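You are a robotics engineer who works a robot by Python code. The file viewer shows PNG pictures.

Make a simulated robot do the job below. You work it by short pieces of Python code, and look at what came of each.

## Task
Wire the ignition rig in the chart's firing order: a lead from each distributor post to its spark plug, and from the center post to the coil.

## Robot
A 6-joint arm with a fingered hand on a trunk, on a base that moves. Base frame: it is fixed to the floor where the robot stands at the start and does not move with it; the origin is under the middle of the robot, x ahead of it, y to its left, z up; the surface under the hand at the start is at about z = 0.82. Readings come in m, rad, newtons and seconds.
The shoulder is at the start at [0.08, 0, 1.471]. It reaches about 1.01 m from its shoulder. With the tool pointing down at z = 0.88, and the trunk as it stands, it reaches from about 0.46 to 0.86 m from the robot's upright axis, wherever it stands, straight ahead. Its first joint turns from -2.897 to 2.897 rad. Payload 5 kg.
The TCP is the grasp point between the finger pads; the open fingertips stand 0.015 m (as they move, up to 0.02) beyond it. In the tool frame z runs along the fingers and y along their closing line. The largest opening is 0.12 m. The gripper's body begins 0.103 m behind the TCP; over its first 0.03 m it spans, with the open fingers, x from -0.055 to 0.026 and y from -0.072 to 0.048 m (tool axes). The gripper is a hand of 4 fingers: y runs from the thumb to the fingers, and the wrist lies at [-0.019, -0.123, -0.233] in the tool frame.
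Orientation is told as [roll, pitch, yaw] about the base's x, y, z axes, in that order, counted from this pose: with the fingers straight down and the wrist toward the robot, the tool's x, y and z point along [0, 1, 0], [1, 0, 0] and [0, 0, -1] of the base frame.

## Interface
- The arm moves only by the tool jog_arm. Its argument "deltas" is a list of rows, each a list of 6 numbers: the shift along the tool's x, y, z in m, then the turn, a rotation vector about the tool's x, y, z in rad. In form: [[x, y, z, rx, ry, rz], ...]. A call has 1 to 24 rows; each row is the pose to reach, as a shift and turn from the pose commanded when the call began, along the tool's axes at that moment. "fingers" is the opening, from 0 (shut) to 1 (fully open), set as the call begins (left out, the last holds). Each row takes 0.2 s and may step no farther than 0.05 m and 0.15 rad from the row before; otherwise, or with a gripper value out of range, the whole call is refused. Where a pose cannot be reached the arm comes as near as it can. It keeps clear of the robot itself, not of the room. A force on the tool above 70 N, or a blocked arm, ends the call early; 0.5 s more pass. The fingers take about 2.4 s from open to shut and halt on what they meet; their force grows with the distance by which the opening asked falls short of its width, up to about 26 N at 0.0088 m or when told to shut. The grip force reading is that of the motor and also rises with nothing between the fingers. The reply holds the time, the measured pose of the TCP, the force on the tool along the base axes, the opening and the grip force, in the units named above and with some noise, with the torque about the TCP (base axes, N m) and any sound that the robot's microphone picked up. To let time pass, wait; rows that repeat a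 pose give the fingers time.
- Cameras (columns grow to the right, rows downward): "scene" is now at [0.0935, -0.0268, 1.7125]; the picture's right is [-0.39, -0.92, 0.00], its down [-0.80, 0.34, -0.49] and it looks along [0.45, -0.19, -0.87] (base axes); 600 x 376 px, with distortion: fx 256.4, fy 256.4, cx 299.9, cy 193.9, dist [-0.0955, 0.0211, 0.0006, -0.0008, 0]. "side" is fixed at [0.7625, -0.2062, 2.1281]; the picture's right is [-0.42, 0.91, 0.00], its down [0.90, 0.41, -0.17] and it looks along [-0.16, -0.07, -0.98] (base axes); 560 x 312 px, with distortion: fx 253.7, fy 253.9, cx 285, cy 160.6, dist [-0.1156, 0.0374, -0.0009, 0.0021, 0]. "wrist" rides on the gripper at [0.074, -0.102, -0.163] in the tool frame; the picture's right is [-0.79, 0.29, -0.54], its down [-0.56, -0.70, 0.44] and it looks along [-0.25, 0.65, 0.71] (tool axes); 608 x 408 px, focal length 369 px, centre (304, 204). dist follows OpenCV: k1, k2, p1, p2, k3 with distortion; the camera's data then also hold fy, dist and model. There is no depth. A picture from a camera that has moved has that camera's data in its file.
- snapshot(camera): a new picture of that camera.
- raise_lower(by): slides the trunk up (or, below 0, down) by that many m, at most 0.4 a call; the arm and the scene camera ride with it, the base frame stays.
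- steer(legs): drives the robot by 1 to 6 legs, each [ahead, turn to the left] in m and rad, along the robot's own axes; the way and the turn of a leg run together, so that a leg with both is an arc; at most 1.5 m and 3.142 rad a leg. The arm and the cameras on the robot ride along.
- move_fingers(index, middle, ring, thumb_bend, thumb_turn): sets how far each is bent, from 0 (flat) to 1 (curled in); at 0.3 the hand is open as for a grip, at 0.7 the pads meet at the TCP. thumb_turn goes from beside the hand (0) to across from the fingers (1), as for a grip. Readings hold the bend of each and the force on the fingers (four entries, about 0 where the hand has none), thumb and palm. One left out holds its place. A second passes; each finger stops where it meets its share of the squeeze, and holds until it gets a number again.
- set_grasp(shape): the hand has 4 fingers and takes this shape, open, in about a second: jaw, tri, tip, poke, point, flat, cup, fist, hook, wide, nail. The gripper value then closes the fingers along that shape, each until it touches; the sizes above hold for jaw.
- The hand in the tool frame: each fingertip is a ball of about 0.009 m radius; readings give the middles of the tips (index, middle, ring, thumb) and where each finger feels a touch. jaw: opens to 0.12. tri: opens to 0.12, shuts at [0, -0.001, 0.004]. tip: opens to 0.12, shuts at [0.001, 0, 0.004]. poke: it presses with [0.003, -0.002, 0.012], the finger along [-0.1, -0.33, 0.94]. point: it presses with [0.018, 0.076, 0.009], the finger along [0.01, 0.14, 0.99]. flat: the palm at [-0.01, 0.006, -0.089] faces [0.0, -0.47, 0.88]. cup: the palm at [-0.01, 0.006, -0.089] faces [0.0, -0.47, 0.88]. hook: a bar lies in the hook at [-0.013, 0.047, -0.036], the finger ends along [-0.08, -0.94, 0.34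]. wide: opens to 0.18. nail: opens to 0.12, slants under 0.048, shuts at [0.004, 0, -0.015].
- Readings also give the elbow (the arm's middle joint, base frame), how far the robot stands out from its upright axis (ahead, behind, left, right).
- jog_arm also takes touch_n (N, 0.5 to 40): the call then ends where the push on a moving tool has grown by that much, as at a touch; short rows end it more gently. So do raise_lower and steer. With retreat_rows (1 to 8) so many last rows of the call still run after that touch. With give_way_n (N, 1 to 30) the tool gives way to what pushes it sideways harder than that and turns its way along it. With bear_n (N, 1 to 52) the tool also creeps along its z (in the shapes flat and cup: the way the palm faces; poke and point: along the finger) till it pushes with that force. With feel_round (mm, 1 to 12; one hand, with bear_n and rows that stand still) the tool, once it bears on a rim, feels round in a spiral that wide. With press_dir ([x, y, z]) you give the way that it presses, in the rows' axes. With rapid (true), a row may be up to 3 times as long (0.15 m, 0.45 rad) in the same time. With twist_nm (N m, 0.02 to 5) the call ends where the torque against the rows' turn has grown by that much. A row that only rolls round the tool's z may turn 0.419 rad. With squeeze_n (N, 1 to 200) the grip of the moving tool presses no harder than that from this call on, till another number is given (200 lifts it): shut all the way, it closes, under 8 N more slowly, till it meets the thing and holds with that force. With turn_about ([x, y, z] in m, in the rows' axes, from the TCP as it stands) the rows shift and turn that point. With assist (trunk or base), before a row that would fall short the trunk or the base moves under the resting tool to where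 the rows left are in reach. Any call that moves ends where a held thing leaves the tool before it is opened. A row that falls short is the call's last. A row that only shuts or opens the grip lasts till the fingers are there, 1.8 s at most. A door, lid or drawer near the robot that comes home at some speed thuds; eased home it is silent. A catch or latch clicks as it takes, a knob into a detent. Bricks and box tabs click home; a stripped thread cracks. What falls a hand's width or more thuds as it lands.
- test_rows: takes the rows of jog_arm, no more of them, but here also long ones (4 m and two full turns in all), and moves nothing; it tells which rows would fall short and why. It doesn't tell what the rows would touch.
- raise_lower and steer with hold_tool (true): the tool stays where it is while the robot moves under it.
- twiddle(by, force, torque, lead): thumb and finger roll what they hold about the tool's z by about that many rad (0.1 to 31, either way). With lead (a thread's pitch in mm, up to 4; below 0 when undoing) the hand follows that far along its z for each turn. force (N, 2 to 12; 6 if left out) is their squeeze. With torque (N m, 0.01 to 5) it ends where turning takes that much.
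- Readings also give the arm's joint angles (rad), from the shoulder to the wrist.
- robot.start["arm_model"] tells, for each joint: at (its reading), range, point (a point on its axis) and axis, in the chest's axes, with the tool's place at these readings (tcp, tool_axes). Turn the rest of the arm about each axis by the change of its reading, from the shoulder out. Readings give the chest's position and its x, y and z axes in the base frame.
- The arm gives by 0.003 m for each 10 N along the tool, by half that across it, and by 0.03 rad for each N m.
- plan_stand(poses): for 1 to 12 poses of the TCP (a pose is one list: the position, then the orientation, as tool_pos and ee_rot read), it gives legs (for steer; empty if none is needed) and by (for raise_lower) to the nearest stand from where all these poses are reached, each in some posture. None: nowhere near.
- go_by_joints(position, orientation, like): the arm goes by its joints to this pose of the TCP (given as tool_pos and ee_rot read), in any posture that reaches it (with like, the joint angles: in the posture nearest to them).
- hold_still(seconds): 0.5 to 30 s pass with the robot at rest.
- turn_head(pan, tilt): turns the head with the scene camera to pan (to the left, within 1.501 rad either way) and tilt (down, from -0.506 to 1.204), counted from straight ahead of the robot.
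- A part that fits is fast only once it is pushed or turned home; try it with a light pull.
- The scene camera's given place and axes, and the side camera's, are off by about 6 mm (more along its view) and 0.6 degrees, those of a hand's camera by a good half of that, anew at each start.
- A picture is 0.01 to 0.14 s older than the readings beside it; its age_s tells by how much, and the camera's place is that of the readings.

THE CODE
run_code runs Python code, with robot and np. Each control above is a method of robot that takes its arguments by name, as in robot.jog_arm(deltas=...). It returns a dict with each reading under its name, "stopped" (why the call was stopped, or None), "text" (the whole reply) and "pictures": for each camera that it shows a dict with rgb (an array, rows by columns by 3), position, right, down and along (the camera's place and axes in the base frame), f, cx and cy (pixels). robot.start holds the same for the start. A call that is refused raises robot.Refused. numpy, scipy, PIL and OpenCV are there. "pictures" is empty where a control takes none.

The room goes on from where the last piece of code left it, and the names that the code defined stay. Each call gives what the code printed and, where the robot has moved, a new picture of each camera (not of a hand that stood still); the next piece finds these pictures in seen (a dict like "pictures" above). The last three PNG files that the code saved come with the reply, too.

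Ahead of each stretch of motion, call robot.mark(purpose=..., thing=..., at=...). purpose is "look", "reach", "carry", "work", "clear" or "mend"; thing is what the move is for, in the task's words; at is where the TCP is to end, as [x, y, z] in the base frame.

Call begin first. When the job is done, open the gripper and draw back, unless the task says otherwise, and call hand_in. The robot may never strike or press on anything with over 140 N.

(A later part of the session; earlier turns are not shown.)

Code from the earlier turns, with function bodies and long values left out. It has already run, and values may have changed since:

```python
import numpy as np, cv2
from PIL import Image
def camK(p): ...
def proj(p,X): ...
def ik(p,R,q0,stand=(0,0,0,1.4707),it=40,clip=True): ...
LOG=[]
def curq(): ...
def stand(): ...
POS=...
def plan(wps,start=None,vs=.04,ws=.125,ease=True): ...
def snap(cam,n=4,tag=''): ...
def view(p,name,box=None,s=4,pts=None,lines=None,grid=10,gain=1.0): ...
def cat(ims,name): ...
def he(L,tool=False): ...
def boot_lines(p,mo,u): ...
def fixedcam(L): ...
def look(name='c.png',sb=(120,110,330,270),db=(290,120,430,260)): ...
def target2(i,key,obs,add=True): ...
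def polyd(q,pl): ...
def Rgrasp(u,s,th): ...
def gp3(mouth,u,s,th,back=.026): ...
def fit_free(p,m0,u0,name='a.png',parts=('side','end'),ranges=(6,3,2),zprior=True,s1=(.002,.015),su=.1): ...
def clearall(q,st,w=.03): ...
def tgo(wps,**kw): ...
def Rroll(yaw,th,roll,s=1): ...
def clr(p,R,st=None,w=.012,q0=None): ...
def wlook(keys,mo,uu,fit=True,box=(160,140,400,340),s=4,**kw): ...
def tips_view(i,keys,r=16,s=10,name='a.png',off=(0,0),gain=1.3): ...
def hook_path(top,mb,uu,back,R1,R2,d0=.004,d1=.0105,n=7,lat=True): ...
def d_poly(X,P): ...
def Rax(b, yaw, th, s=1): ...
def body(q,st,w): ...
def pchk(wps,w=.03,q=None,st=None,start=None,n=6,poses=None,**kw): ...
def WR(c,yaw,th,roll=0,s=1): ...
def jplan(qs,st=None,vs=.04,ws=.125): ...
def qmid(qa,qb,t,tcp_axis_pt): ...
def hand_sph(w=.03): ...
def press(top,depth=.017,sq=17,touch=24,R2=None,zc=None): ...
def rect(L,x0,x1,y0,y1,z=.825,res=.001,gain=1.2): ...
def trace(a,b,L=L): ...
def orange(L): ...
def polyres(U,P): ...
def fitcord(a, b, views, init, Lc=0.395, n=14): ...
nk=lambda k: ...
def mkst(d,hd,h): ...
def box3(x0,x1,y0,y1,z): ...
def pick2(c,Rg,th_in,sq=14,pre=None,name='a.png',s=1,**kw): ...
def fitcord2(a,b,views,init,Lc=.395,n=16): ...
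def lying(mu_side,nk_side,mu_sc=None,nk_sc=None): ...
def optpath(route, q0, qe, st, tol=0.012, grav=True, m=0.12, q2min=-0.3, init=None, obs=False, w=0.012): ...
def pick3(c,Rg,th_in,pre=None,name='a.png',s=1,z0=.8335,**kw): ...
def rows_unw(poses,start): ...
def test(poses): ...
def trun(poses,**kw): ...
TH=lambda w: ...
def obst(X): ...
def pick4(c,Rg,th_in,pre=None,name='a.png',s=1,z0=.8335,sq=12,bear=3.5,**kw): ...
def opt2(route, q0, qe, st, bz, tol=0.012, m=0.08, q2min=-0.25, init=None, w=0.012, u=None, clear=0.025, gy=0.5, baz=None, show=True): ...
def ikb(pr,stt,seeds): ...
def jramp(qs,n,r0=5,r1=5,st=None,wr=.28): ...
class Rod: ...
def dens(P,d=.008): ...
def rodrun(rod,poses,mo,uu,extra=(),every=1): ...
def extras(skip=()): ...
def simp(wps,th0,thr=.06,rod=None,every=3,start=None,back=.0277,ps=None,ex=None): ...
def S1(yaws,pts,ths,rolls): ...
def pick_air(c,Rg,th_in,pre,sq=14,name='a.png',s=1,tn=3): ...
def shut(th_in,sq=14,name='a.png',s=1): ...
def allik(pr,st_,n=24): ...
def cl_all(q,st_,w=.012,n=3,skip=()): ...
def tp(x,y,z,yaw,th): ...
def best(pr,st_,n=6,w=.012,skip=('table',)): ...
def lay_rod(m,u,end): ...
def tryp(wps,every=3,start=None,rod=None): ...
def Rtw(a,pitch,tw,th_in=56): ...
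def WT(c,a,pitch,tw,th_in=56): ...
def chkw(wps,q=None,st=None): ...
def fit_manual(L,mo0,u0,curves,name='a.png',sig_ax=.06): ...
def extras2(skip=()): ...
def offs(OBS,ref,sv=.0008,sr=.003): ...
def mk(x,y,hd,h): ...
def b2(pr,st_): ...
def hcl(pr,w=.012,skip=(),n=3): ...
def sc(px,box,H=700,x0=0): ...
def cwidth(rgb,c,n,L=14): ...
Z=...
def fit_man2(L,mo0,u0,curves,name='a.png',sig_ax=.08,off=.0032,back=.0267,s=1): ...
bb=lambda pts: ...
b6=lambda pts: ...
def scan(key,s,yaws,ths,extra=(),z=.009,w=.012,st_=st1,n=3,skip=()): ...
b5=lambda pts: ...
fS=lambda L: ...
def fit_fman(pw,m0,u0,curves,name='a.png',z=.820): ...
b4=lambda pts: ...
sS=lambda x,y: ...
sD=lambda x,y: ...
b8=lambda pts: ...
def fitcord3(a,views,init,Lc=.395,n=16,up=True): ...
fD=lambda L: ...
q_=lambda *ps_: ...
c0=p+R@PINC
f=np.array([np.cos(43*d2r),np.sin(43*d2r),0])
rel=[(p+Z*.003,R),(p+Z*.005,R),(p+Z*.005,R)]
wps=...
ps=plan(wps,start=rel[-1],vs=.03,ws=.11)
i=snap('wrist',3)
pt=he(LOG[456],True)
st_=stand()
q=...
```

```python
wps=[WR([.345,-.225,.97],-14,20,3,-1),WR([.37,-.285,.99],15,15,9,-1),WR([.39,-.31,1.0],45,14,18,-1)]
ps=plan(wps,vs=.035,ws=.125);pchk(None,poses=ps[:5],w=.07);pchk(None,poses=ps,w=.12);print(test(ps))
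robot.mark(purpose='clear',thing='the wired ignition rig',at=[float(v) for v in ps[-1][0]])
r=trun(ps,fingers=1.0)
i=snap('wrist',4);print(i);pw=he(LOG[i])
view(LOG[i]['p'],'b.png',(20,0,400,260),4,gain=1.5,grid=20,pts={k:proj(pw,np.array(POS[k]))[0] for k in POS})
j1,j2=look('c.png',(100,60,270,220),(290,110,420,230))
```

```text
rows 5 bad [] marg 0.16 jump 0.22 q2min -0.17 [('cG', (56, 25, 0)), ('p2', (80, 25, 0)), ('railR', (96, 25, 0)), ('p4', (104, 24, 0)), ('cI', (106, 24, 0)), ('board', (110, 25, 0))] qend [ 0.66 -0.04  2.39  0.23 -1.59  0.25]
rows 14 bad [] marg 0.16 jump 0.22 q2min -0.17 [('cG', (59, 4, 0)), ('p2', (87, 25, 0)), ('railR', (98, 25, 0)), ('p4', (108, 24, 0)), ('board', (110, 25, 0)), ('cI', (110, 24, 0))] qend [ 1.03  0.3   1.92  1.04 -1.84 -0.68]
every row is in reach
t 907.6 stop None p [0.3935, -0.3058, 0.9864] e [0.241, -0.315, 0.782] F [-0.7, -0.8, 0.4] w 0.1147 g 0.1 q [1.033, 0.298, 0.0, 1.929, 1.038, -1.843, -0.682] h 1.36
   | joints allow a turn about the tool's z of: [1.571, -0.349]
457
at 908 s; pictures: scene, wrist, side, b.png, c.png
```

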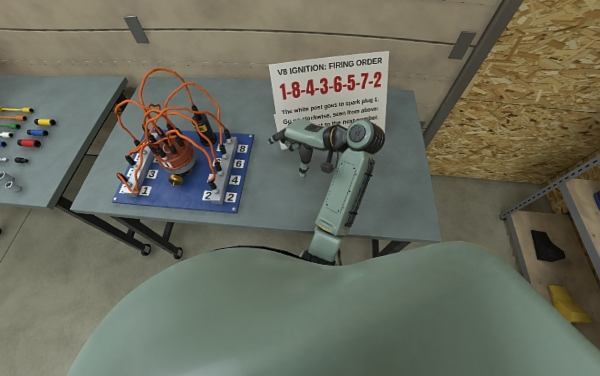

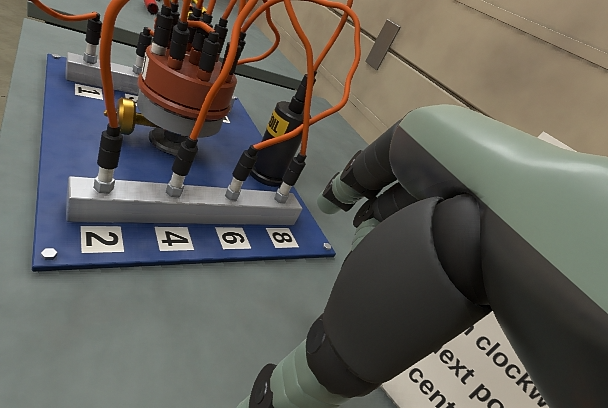

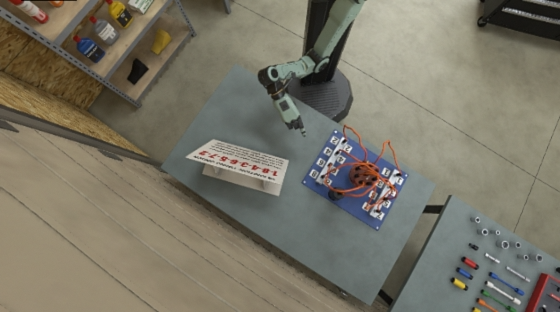

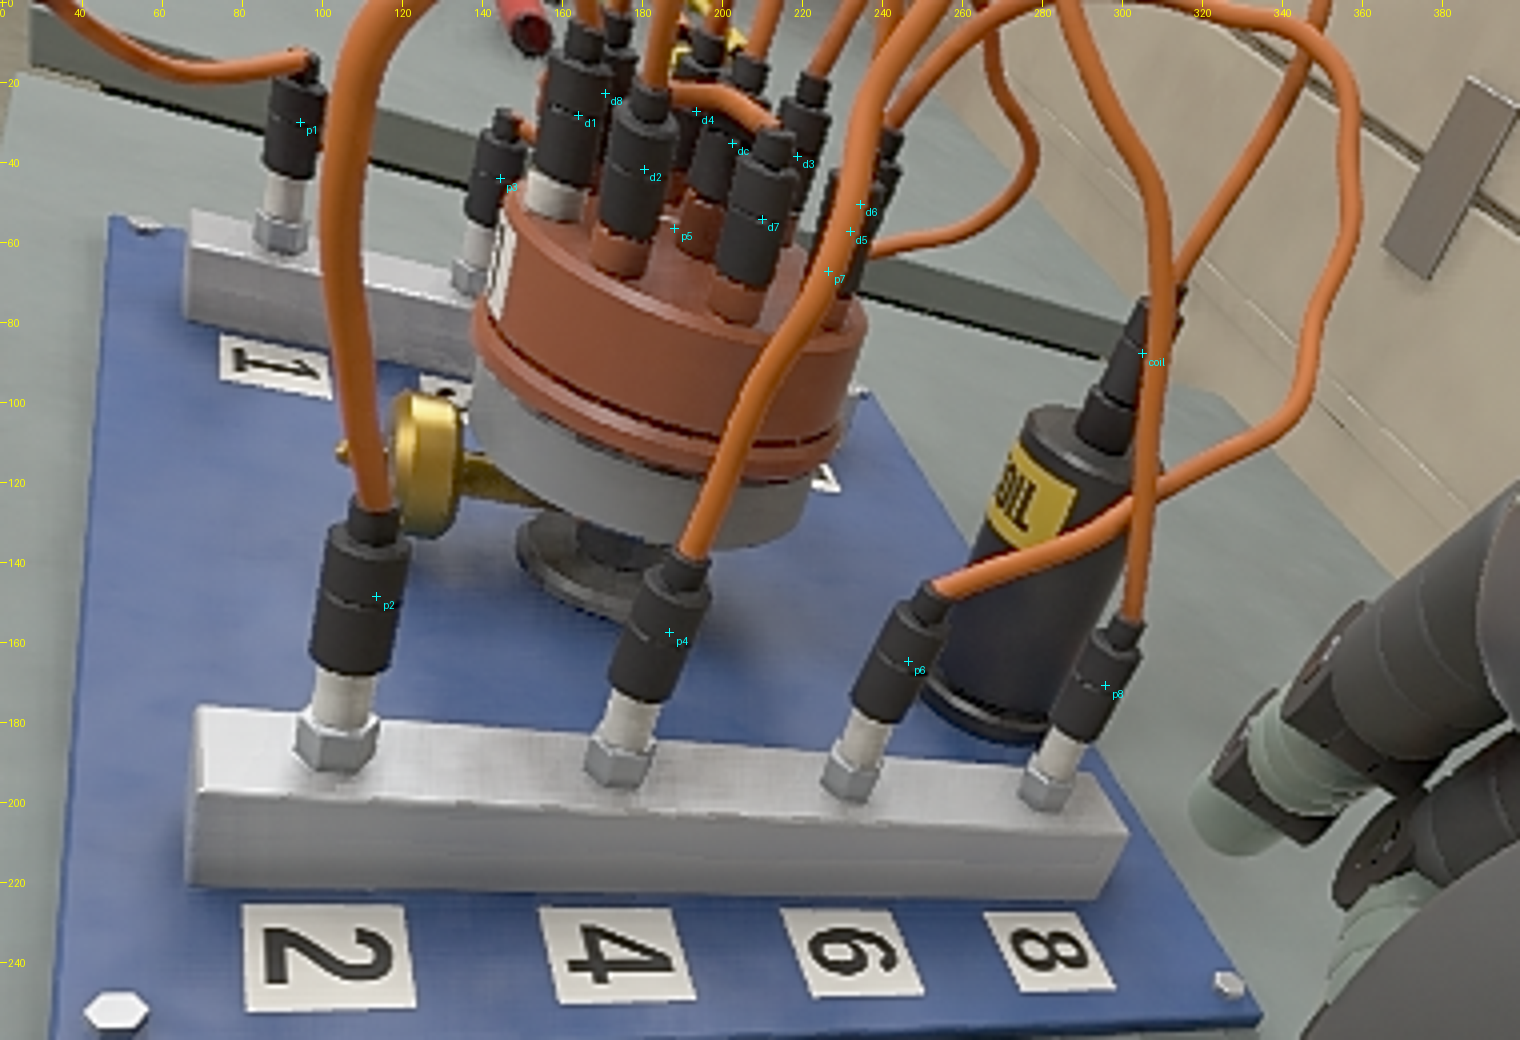

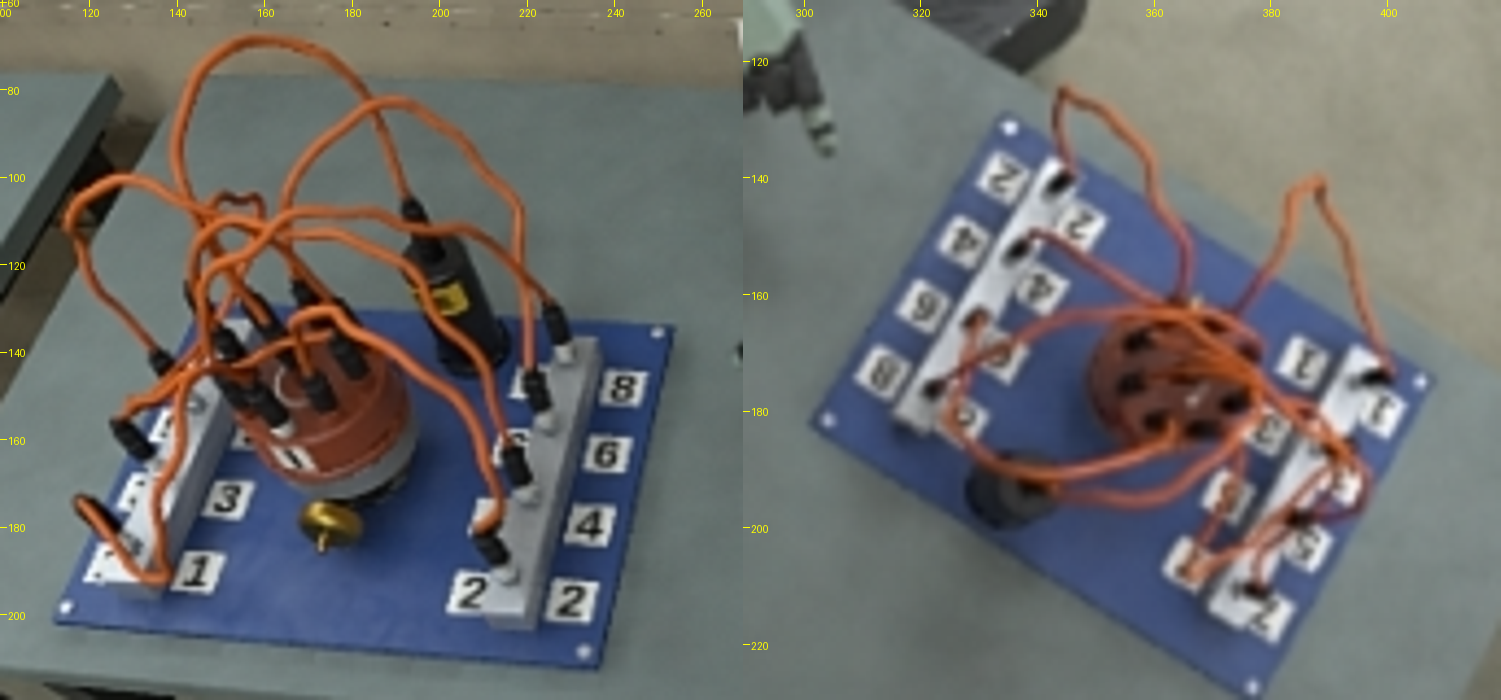

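```python
pw=he(LOG[457]);S=fixedcam(LOG[j1]);D=fixedcam(LOG[j2])
def seated(cam,k,off=np.zeros(3)):
    mo_=np.array(POS[k])+off-Z*.018;Ls=boot_lines(cam,mo_,-Z);return [Ls[0],Ls[7]]
off=np.array([-.003,.001,-.001])
a=view(LOG[457]['p'],None,(135,0,255,90),8,gain=2.0,grid=0,lines=[l for k in POS if k[0]=='d' for l in seated(pw,k,off)])
b=view(LOG[457]['p'],None,(135,0,255,90),8,gain=2.0,grid=0)
cat([a,b],'a.png')
i3=snap('scene',8);S=fixedcam(LOG[i3])
a=view(LOG[i3]['p'],None,(110,95,240,200),7,gain=1.6,grid=0,pts={k:proj(S,nk(k))[0] for k in POS})
b=view(LOG[i3]['p'],None,(110,95,240,200),7,gain=1.6,grid=0)
cat([a,b],'b.png')
i4=snap('side',8);D=fixedcam(LOG[i4])
a=view(LOG[i4]['p'],None,(310,130,410,220),9,gain=1.4,grid=0,pts={k:proj(D,nk(k))[0] for k in POS})
b=view(LOG[i4]['p'],None,(310,130,410,220),9,gain=1.4,grid=0)
cat([a,b],'c.png')
```

```text
at 908 s; pictures: a.png, b.png, c.png
```

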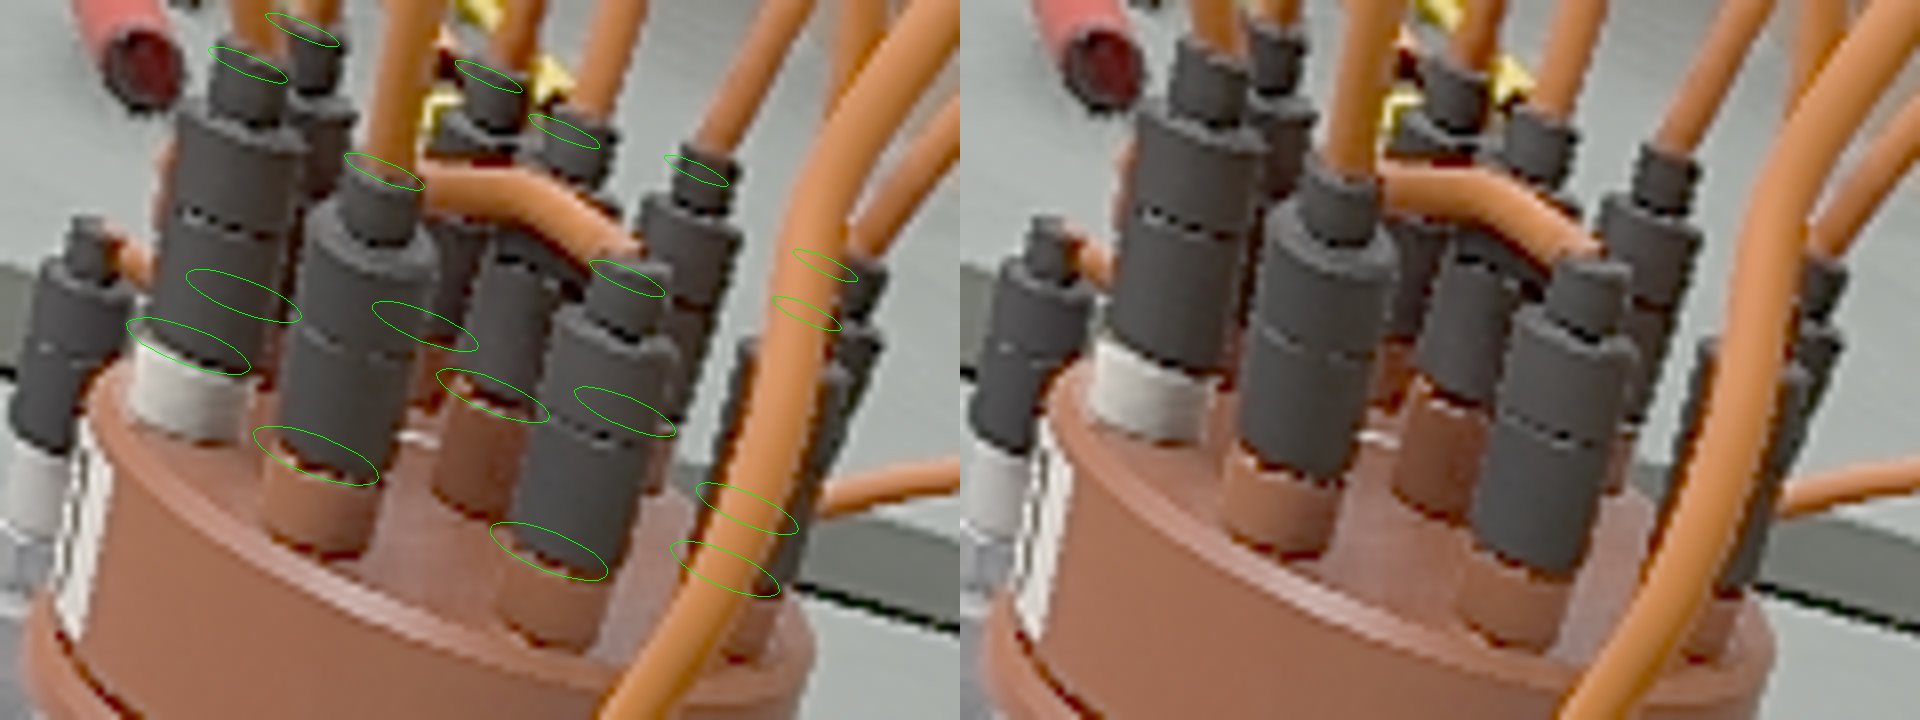

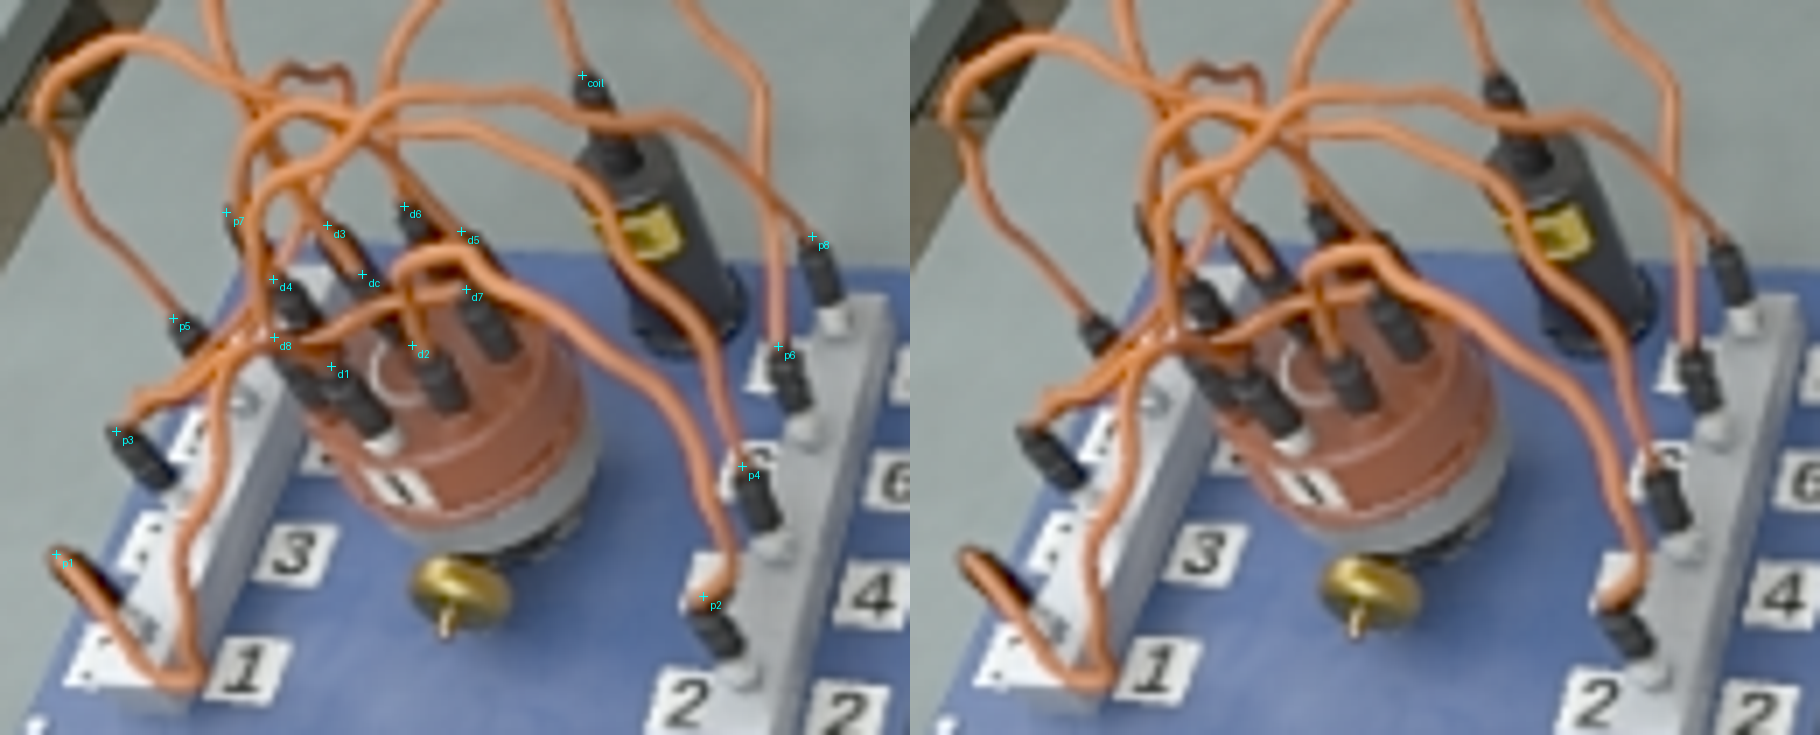

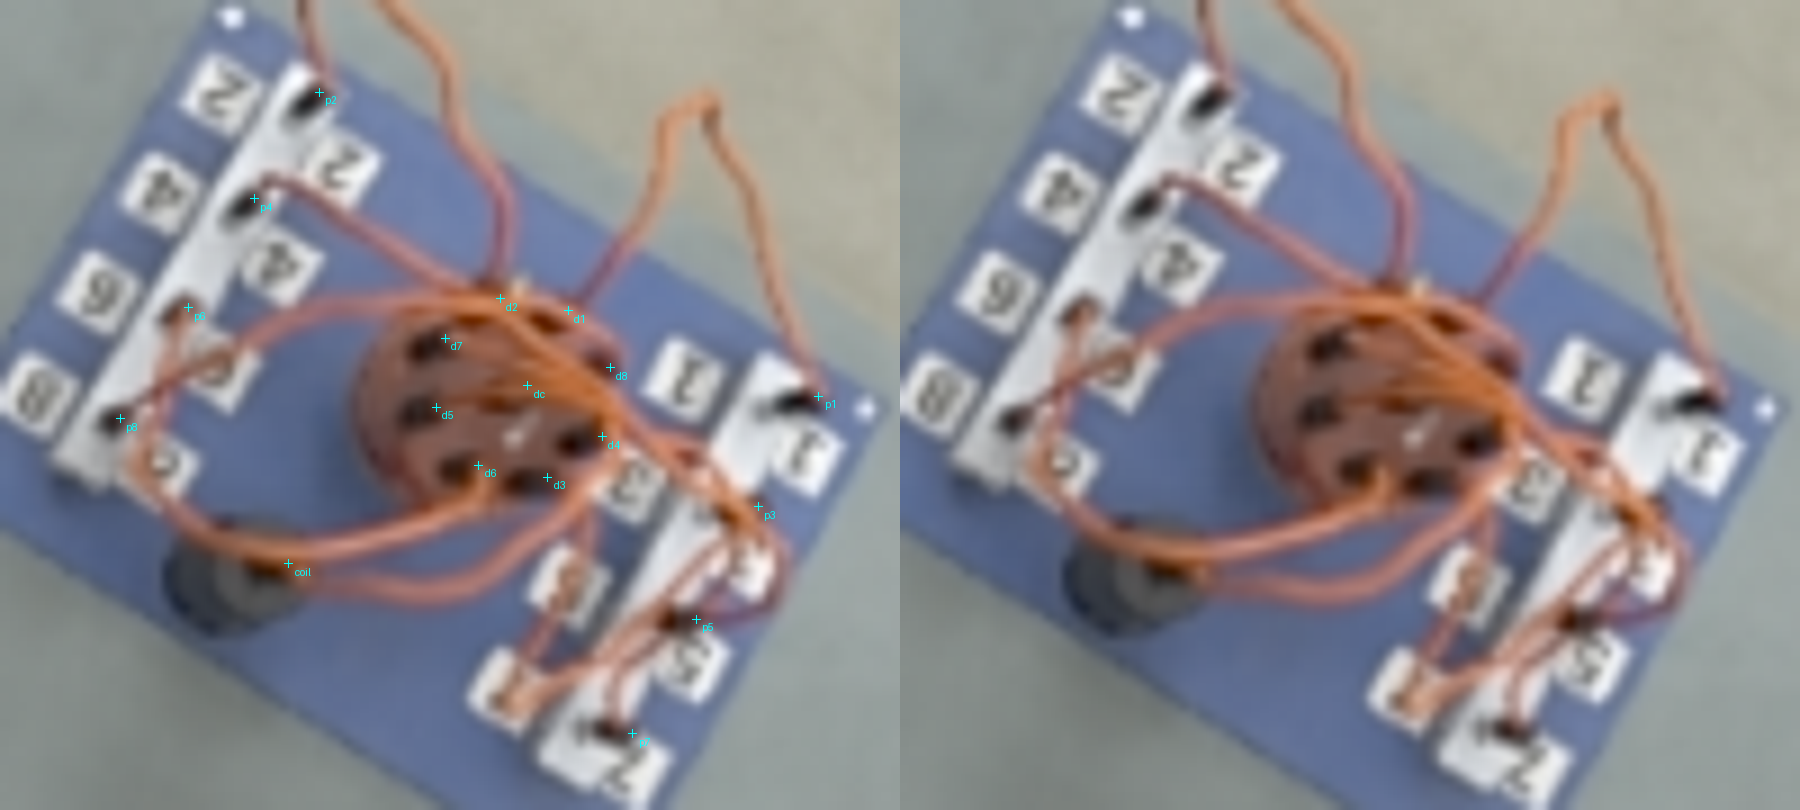

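```python
rows=[]
for key in ['d3','d6','d5','p5','p7','coil']:
    ims=[];cand=[]
    for k,L in enumerate(LOG):
        if L['cam']=='wrist' and k>=380:
            pw_=he(L);K,d,Rc,C=camK(pw_);Xc=Rc@(np.array(POS[key])-C)
            if Xc[2]>.05:
                uv=proj(pw_,np.array(POS[key]))[0]
                hidden=(uv[0]>300 and uv[1]>110) or (uv[0]>270 and uv[1]>280)
                if 15<uv[0]<593 and 15<uv[1]<393 and not hidden: cand.append((k,uv,Xc[2]))
    sel=[cand[int(j)] for j in sorted(set(np.linspace(0,len(cand)-1,8).round()))] if cand else []
    print(key,[s_[0] for s_ in sel])
    for k,uv,z in sel:
        r_=int(round(369*.04/z));x,y=int(uv[0]),int(uv[1])
        im=view(LOG[k]['p'],None,(x-r_,y-r_,x+r_,y+r_),200/(2*r_),gain=2.0,grid=0,lines=seated(he(LOG[k]),key),pts={'%s %d'%(key,k):(x-r_+2,y-r_+2)}).resize((200,200));ims.append(im)
    rows.append(ims)
W=Image.new('RGB',(1600,200*len(rows)))
for a_,ims in enumerate(rows):
    for b_,im in enumerate(ims):W.paste(im,(200*b_,200*a_))
W.save('a.png')
```

```text
d3 [386, 393, 403, 421, 424, 426, 430, 457]
d6 [386, 390, 403, 421, 425, 427, 450, 457]
d5 [386, 391, 393, 411, 424, 427, 447, 457]
p5 [386, 391, 393, 405, 411, 425, 427, 457]
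p7 [386, 391, 393, 405, 421, 426, 430, 457]
coil [403, 447, 450, 453, 457]
at 908 s; pictures: a.png
```

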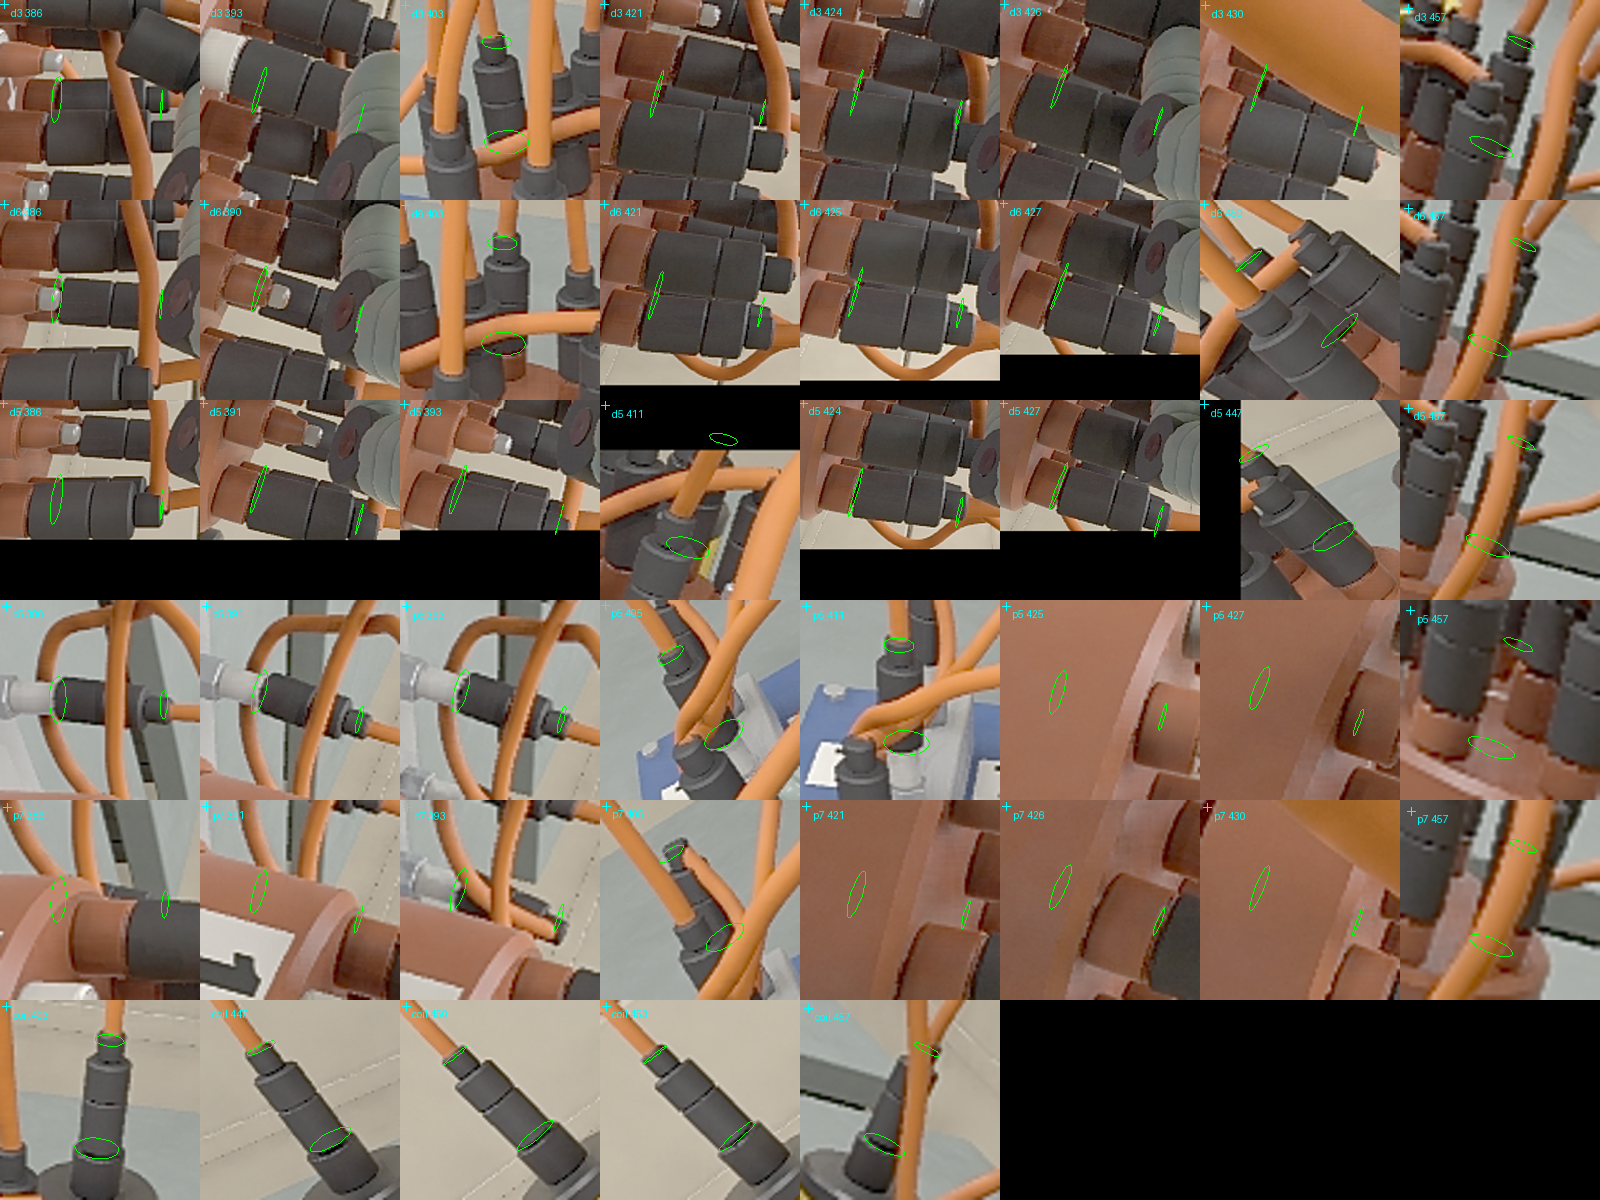

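Request:
hand_in()

```text
Handed in.
```

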